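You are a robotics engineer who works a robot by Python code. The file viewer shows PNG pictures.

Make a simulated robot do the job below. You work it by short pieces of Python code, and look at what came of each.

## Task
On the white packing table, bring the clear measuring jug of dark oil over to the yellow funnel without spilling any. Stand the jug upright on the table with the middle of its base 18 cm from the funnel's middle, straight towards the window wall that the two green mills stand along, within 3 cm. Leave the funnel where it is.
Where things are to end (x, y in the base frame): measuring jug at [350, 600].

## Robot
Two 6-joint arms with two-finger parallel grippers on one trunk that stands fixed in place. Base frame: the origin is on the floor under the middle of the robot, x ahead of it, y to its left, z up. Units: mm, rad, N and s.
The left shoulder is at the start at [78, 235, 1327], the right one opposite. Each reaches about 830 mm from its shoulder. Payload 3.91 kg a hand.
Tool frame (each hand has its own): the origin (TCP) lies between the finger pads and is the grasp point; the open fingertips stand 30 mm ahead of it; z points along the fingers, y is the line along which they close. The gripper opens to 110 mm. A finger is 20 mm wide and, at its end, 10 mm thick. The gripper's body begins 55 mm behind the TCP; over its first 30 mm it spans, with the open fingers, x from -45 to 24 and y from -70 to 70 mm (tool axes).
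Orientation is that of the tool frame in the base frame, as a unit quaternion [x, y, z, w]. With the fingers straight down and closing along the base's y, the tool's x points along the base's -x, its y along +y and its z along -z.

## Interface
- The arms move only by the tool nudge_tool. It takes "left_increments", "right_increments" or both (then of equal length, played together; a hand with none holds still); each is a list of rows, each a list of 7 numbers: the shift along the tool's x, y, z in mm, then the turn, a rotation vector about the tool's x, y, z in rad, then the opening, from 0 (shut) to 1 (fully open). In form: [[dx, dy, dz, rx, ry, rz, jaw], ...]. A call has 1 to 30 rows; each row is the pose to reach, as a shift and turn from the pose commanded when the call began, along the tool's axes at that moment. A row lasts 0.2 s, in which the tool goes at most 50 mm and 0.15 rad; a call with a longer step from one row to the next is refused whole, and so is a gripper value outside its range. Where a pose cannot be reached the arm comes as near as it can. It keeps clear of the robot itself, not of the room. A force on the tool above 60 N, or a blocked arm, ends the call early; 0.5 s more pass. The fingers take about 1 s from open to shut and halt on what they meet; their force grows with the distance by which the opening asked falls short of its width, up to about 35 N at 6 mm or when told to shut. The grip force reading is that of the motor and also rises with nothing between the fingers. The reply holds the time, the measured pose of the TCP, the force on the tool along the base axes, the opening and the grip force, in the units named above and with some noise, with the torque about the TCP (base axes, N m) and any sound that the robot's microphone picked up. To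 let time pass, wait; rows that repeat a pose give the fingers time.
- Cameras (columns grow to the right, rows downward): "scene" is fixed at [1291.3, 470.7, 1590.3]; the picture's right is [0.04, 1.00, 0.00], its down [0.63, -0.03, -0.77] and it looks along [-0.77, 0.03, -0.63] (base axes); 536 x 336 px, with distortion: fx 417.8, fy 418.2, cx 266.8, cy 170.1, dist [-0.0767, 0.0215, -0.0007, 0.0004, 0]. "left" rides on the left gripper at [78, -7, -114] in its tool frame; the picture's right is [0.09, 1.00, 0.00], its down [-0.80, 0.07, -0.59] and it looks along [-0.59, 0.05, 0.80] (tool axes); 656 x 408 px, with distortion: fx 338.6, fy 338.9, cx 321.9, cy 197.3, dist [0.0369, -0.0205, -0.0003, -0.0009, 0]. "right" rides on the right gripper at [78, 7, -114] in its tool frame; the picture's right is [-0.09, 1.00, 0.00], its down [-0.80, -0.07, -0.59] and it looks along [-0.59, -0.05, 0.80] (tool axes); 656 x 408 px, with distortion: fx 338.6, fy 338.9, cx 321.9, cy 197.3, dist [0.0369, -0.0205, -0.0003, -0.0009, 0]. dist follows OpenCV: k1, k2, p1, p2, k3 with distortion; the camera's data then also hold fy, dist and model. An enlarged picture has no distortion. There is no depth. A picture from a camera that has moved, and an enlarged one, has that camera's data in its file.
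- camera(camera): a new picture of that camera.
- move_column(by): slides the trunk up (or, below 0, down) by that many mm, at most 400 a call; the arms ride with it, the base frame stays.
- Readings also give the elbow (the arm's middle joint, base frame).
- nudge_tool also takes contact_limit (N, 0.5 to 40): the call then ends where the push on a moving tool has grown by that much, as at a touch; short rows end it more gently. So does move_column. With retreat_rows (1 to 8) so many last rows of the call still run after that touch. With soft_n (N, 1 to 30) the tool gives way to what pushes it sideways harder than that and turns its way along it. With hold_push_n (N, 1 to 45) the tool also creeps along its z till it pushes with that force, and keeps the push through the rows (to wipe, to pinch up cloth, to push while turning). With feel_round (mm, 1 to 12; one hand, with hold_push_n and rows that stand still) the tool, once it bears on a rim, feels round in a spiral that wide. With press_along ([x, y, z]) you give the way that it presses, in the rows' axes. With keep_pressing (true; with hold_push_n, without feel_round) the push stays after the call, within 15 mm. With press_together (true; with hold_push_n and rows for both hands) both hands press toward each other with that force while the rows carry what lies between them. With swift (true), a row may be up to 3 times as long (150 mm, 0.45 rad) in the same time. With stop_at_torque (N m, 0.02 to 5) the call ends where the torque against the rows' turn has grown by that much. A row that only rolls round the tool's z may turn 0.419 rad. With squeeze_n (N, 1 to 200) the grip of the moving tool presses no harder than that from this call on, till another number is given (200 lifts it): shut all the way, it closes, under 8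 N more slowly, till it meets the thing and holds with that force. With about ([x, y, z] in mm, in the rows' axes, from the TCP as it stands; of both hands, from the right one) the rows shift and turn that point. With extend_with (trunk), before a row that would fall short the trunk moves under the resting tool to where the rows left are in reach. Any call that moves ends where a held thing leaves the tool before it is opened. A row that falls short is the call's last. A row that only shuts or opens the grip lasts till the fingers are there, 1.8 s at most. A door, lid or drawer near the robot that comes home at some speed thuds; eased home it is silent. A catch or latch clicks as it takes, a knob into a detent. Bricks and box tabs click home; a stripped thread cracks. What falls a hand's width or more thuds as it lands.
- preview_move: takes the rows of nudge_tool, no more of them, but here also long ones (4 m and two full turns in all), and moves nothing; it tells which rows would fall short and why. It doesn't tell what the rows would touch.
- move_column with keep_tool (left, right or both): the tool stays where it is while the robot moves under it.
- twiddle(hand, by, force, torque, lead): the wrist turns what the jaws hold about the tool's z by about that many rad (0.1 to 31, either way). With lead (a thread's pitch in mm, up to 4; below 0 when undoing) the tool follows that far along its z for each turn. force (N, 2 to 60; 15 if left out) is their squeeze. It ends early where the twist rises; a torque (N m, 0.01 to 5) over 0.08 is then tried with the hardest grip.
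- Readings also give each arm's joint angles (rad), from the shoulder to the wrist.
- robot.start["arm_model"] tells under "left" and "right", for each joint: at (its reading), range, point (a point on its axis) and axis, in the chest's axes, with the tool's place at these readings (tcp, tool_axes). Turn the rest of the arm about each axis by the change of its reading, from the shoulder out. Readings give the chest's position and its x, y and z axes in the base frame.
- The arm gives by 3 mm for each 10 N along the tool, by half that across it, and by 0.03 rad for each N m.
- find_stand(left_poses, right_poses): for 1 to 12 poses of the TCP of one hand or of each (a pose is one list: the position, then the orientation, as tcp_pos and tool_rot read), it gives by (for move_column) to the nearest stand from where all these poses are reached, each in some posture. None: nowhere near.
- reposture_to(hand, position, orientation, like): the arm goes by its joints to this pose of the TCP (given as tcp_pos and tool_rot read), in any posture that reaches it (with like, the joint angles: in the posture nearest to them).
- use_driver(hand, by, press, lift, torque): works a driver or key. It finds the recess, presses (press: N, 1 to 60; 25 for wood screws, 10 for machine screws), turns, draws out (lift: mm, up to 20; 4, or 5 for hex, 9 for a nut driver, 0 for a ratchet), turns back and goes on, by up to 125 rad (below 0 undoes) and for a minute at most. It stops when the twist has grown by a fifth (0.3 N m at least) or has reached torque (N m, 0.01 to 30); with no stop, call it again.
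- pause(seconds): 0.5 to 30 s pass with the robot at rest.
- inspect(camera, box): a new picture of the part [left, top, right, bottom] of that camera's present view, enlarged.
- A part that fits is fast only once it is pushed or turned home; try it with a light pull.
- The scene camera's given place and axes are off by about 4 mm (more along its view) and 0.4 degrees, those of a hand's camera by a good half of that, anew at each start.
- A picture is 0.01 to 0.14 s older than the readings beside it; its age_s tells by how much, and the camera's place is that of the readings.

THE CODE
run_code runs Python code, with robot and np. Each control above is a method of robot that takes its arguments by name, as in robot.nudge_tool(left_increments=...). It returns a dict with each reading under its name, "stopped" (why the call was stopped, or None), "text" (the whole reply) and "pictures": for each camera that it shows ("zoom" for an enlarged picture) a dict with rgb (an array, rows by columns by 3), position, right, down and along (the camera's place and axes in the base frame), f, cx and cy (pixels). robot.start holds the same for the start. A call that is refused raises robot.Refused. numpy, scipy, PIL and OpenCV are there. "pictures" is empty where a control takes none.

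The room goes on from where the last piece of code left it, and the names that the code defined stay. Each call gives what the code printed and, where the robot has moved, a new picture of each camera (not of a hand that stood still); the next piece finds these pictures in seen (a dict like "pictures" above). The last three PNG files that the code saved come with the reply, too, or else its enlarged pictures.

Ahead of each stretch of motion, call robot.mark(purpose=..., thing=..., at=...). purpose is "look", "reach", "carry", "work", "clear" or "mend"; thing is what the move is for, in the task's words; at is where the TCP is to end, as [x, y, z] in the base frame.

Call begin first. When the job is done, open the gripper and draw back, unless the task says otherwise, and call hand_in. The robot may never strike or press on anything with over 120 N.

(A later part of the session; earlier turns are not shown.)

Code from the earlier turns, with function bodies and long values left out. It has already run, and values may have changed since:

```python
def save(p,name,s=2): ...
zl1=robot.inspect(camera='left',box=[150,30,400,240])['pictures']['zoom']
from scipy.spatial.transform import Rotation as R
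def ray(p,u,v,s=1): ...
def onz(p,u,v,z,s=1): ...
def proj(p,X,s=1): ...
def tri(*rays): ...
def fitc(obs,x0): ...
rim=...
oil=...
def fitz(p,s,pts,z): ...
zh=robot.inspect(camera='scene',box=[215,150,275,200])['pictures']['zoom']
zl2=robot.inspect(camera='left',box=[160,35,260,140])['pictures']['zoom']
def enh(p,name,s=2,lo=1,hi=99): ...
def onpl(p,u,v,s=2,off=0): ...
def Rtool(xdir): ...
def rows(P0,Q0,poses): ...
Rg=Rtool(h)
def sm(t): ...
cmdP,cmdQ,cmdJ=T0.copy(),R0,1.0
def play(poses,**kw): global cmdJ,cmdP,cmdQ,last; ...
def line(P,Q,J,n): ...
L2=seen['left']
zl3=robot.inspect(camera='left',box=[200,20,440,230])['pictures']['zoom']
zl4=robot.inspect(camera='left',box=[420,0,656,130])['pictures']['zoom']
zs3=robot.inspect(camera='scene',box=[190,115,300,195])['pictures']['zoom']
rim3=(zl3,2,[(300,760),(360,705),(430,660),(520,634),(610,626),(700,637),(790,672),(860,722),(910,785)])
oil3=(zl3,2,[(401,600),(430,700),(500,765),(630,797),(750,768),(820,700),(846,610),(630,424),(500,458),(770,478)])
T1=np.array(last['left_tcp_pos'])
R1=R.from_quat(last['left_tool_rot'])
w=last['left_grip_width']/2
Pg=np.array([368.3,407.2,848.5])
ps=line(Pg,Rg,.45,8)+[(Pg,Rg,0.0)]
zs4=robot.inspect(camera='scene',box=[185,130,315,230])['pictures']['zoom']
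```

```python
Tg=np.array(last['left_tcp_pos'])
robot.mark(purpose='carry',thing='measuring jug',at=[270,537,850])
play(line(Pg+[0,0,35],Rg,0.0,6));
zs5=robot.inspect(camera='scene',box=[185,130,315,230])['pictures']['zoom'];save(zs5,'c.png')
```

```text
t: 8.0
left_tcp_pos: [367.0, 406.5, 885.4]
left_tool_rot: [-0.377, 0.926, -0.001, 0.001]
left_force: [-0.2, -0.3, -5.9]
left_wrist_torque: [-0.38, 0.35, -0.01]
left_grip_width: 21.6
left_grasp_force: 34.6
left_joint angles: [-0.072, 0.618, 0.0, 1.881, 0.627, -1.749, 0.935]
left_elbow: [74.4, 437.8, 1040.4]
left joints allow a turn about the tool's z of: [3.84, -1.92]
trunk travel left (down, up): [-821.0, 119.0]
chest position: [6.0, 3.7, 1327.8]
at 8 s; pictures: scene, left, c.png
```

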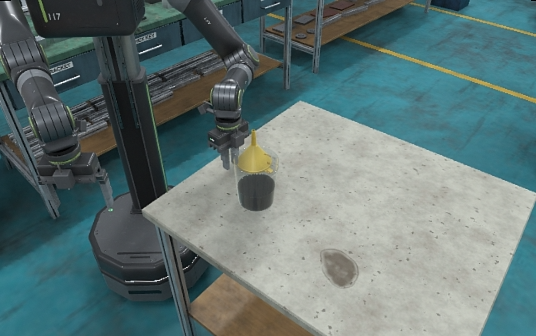

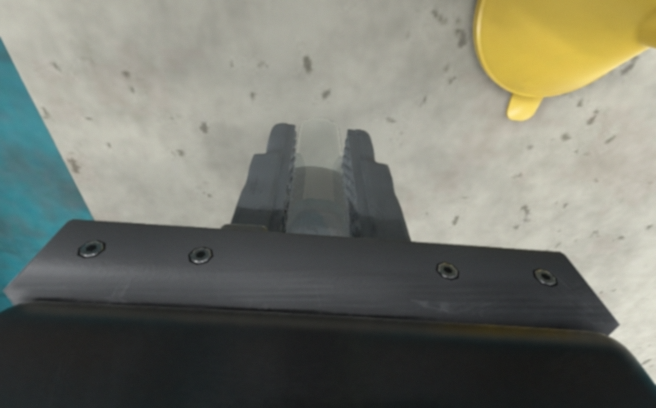

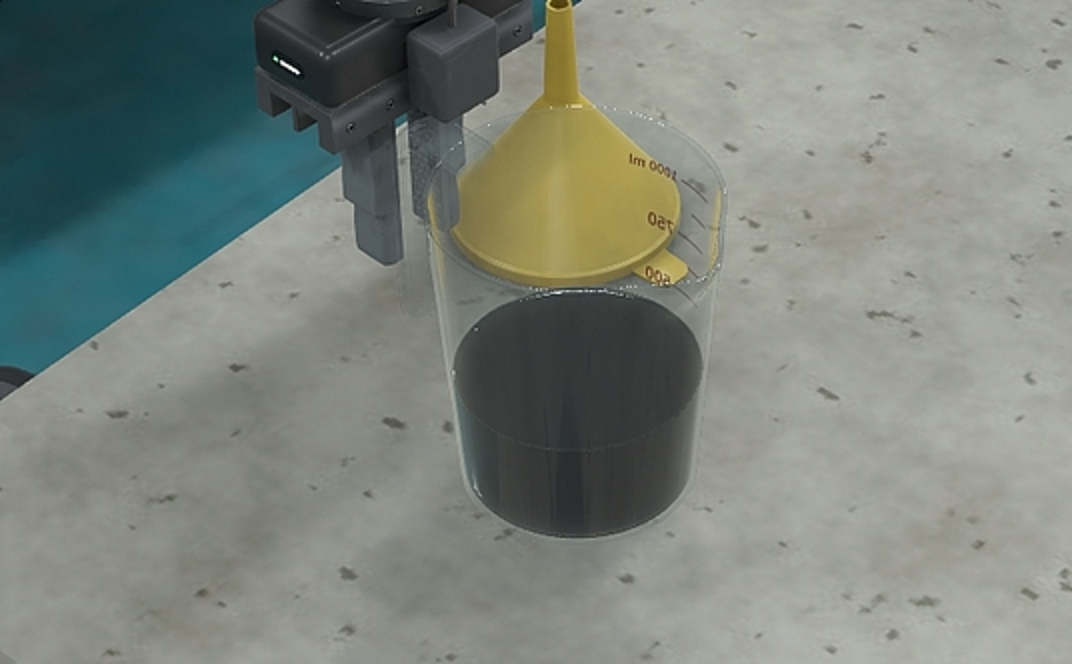

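```python
robot.mark(purpose='carry',thing='measuring jug',at=[271,536,850])
Pe=np.array([271.,536.5,848.5])
P0=cmdP.copy();N=14;ps=[]
for i in range(1,N+1):
    s=sm(min(1,i/12)); d=sm(max(0,(i-8)/6))
    p=P0+(Pe-P0)*s; p[2]=P0[2]+(Pe[2]+7-P0[2])*d
    ps.append((p,Rg,0.0))
play(ps)
if not last['stopped']:
    play([(Pe+[0,0,dz],Rg,0.0) for dz in (5,3.5,2,1,0,-1,-2,-3)],contact_limit=5)
zs6=robot.inspect(camera='scene',box=[225,115,365,215])['pictures']['zoom'];save(zs6,'c.png')
```

```text
t: 11.2
left_tcp_pos: [270.2, 534.2, 858.6]
left_tool_rot: [-0.377, 0.926, -0.002, 0.001]
left_force: [0.2, -0.4, -5.2]
left_wrist_torque: [-0.34, 0.35, 0.05]
left_grip_width: 21.6
left_grasp_force: 35.1
left_joint angles: [-0.394, 0.986, 0.0, 1.719, 0.96, -1.267, 0.803]
left_elbow: [-7.4, 524.0, 1147.4]
left joints allow a turn about the tool's z of: [3.665, -2.094]
trunk travel left (down, up): [-821.0, 119.0]
chest position: [5.8, 5.1, 1326.4]
t: 13.2
left_tcp_pos: [268.5, 534.0, 849.1]
left_tool_rot: [-0.377, 0.926, -0.001, 0.001]
left_force: [0.0, 0.0, -5.2]
left_wrist_torque: [-0.36, 0.36, 0.01]
left_grip_width: 21.6
left_grasp_force: 34.9
left_joint angles: [-0.389, 0.963, 0.0, 1.705, 0.941, -1.265, 0.789]
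left_elbow: [-7.4, 518.1, 1141.9]
left joints allow a turn about the tool's z of: [3.665, -2.094]
trunk travel left (down, up): [-822.0, 118.0]
chest position: [5.7, 5.1, 1326.3]
stopped in row 7 (left hand): the force on the tool changed by as much as was asked; the commanded pose now lies on the row's line, as far along as the tool got
at 13 s; pictures: scene, left, c.png
```

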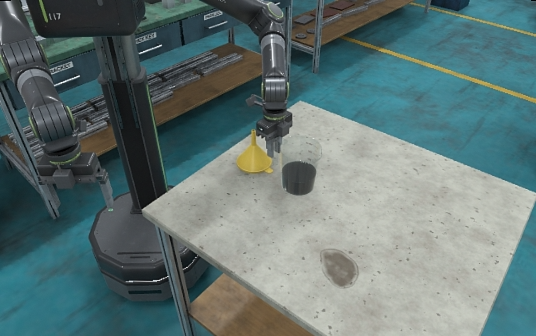

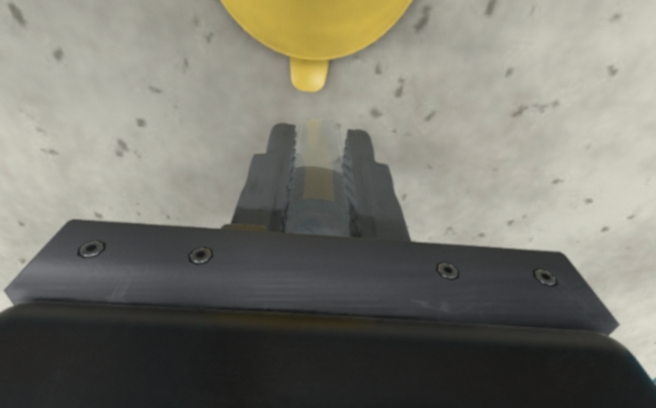

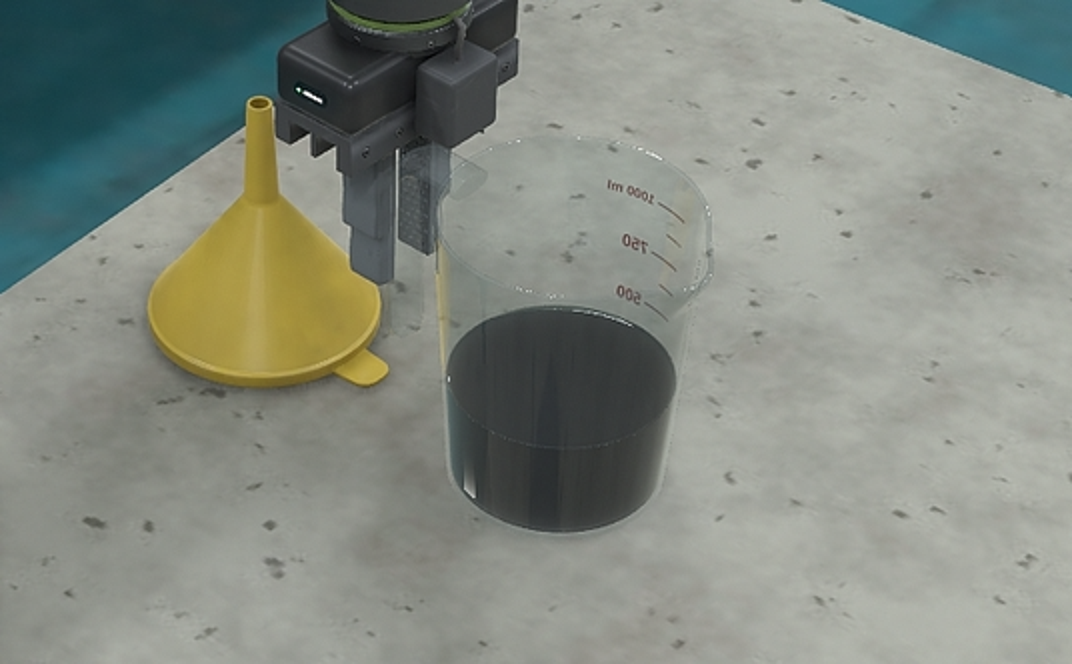

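```python
print('base',fitz(zs6,2,[(449,470),(470,503),(510,527),(556,535),(605,527),(645,502),(664,465)],744))
print('oil',fitz(zs6,2,[(447,378),(480,325),(560,306),(640,328),(677,380),(640,430),(560,448),(480,428)],801))
print('funnel',fitz(zs6,2,[(148,315),(165,352),(205,378),(262,387),(320,377),(370,340),(381,305)],744))
robot.mark(purpose='carry',thing='measuring jug',at=[269,534,848])
play([(cmdP+[0,0,-0.8],Rg,0.0),(cmdP+[0,0,-1.5],Rg,0.0)]);
```

```text
base (array([335. , 606. ,  49.8]), array([-0.3, -0.3,  0.6,  0.6, -0.4, -1.1,  0.8]))
oil (array([341.5, 605.4,  50.8]), array([ 0.3, -0.6, -0.5,  0.4,  1.2, -1. , -1. ,  1.4]))
funnel (array([218.1, 473.7,  57.4]), array([ 0.1, -0.6,  0.4,  0.3,  0. , -0.9,  0.6]))
t: 13.6
left_tcp_pos: [268.8, 534.5, 849.0]
left_tool_rot: [-0.377, 0.926, -0.001, 0.001]
left_force: [-0.7, 0.1, -2.7]
left_wrist_torque: [-0.27, 0.35, 0.01]
left_grip_width: 21.6
left_grasp_force: 35.2
left_joint angles: [-0.386, 0.962, 0.0, 1.702, 0.939, -1.265, 0.787]
left_elbow: [-6.6, 520.0, 1140.4]
left joints allow a turn about the tool's z of: [3.665, -2.094]
trunk travel left (down, up): [-822.0, 118.0]
chest position: [5.4, 4.6, 1326.4]
at 14 s; pictures: scene
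```

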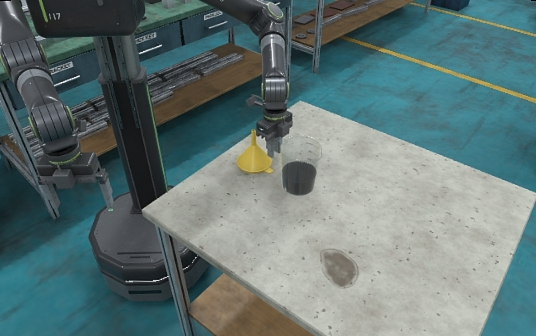

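```python
robot.mark(purpose='clear',thing='measuring jug',at=[269,534,1020])
P0=cmdP.copy()
ps=[(P0,Rg,0.55)]
for i in range(1,10):
    s=sm(i/9); ps.append((P0+[0,0,172*s],Rg,0.55+0.45*sm(max(0,(i-3)/6))))
play(ps)
zs7=robot.inspect(camera='scene',box=[225,115,365,215])['pictures']['zoom'];save(zs7,'c.png')
```

```text
t: 16.7
left_tcp_pos: [272.4, 533.5, 995.1]
left_tool_rot: [-0.376, 0.927, -0.003, -0.001]
left_force: [-0.1, 0.0, 0.0]
left_wrist_torque: [0.01, -0.01, 0.01]
left_grip_width: 106.2
left_grasp_force: 0.1
left_joint angles: [-0.846, 1.859, 0.0, 1.984, 1.506, -0.682, 1.117]
left_elbow: [91.2, 574.7, 1414.6]
left hand out of reach, approached as far as the arm can: row 9 (row 9: the arm can't take that pose from this posture; short by 19.0 mm and 0.0 rad)
left joints allow a turn about the tool's z of: [4.014, -1.92]
trunk travel left (down, up): [-822.0, 118.0]
chest position: [4.4, 4.6, 1325.9]
at 17 s; pictures: scene, left, c.png
```

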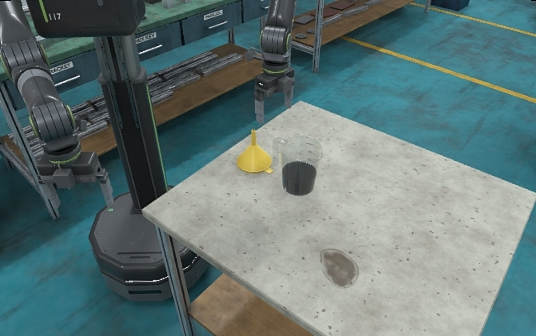

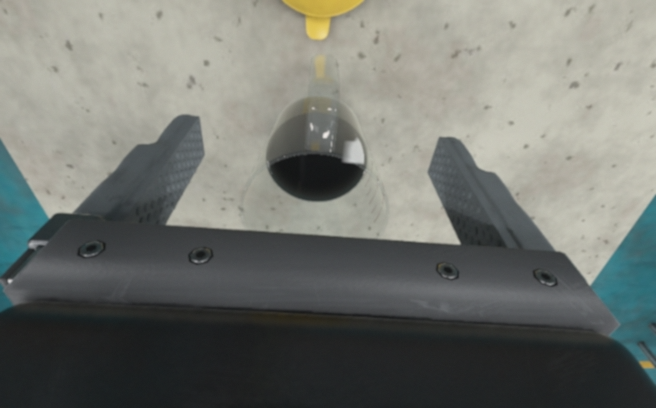

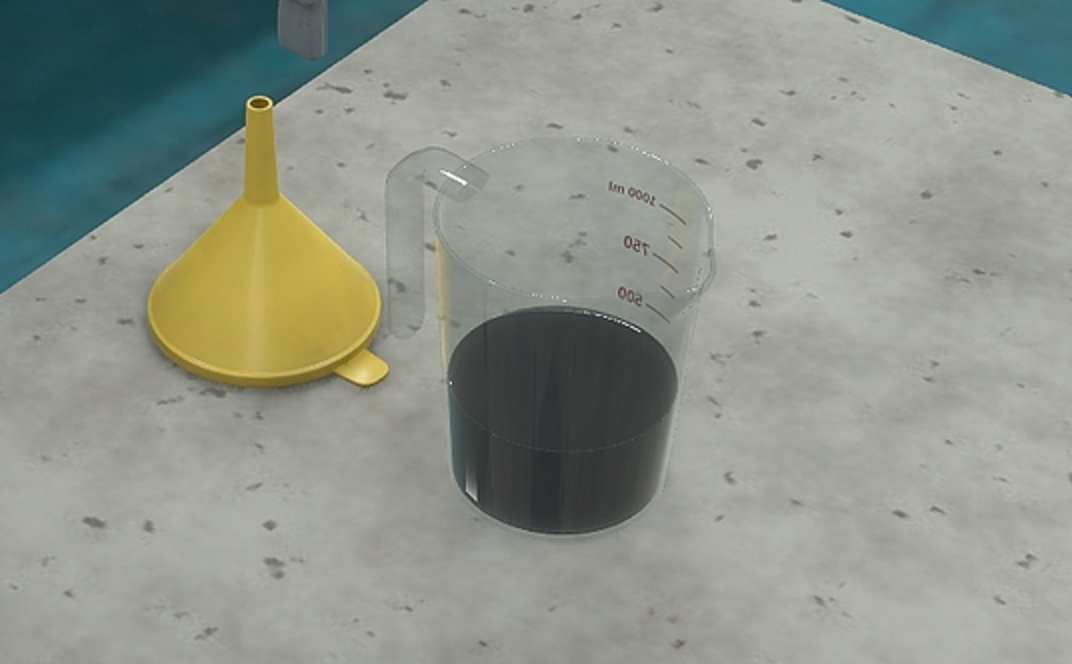

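```python
b,_=fitz(zs7,2,[(450,472),(471,505),(511,530),(557,539),(606,530),(646,505),(666,467)],744)
f,_=fitz(zs7,2,[(148,315),(165,352),(205,378),(262,387),(320,377),(370,340),(381,305)],744)
print(b,f,np.linalg.norm(b[:2]-f[:2]),np.linalg.norm(b[:2]-[350,600]))
print('hand cam oil',fitz(seen['left'],1,[(267,158),(282,187),(317,201),(352,189),(367,160),(354,127),(282,124)],804))
```

```text
[337.1 606.5  49.7] [218.1 473.7  57.4] 178.31668458111264 14.44506836259349
hand cam oil (array([341. , 604. ,  51.5]), array([-0.1, -0.7,  0.5,  0.3, -0.4, -0.1,  0.5]))
at 17 s; pictures: none, as the robot has not moved
```

Request:
hand_in()

```text
Handed in.
```

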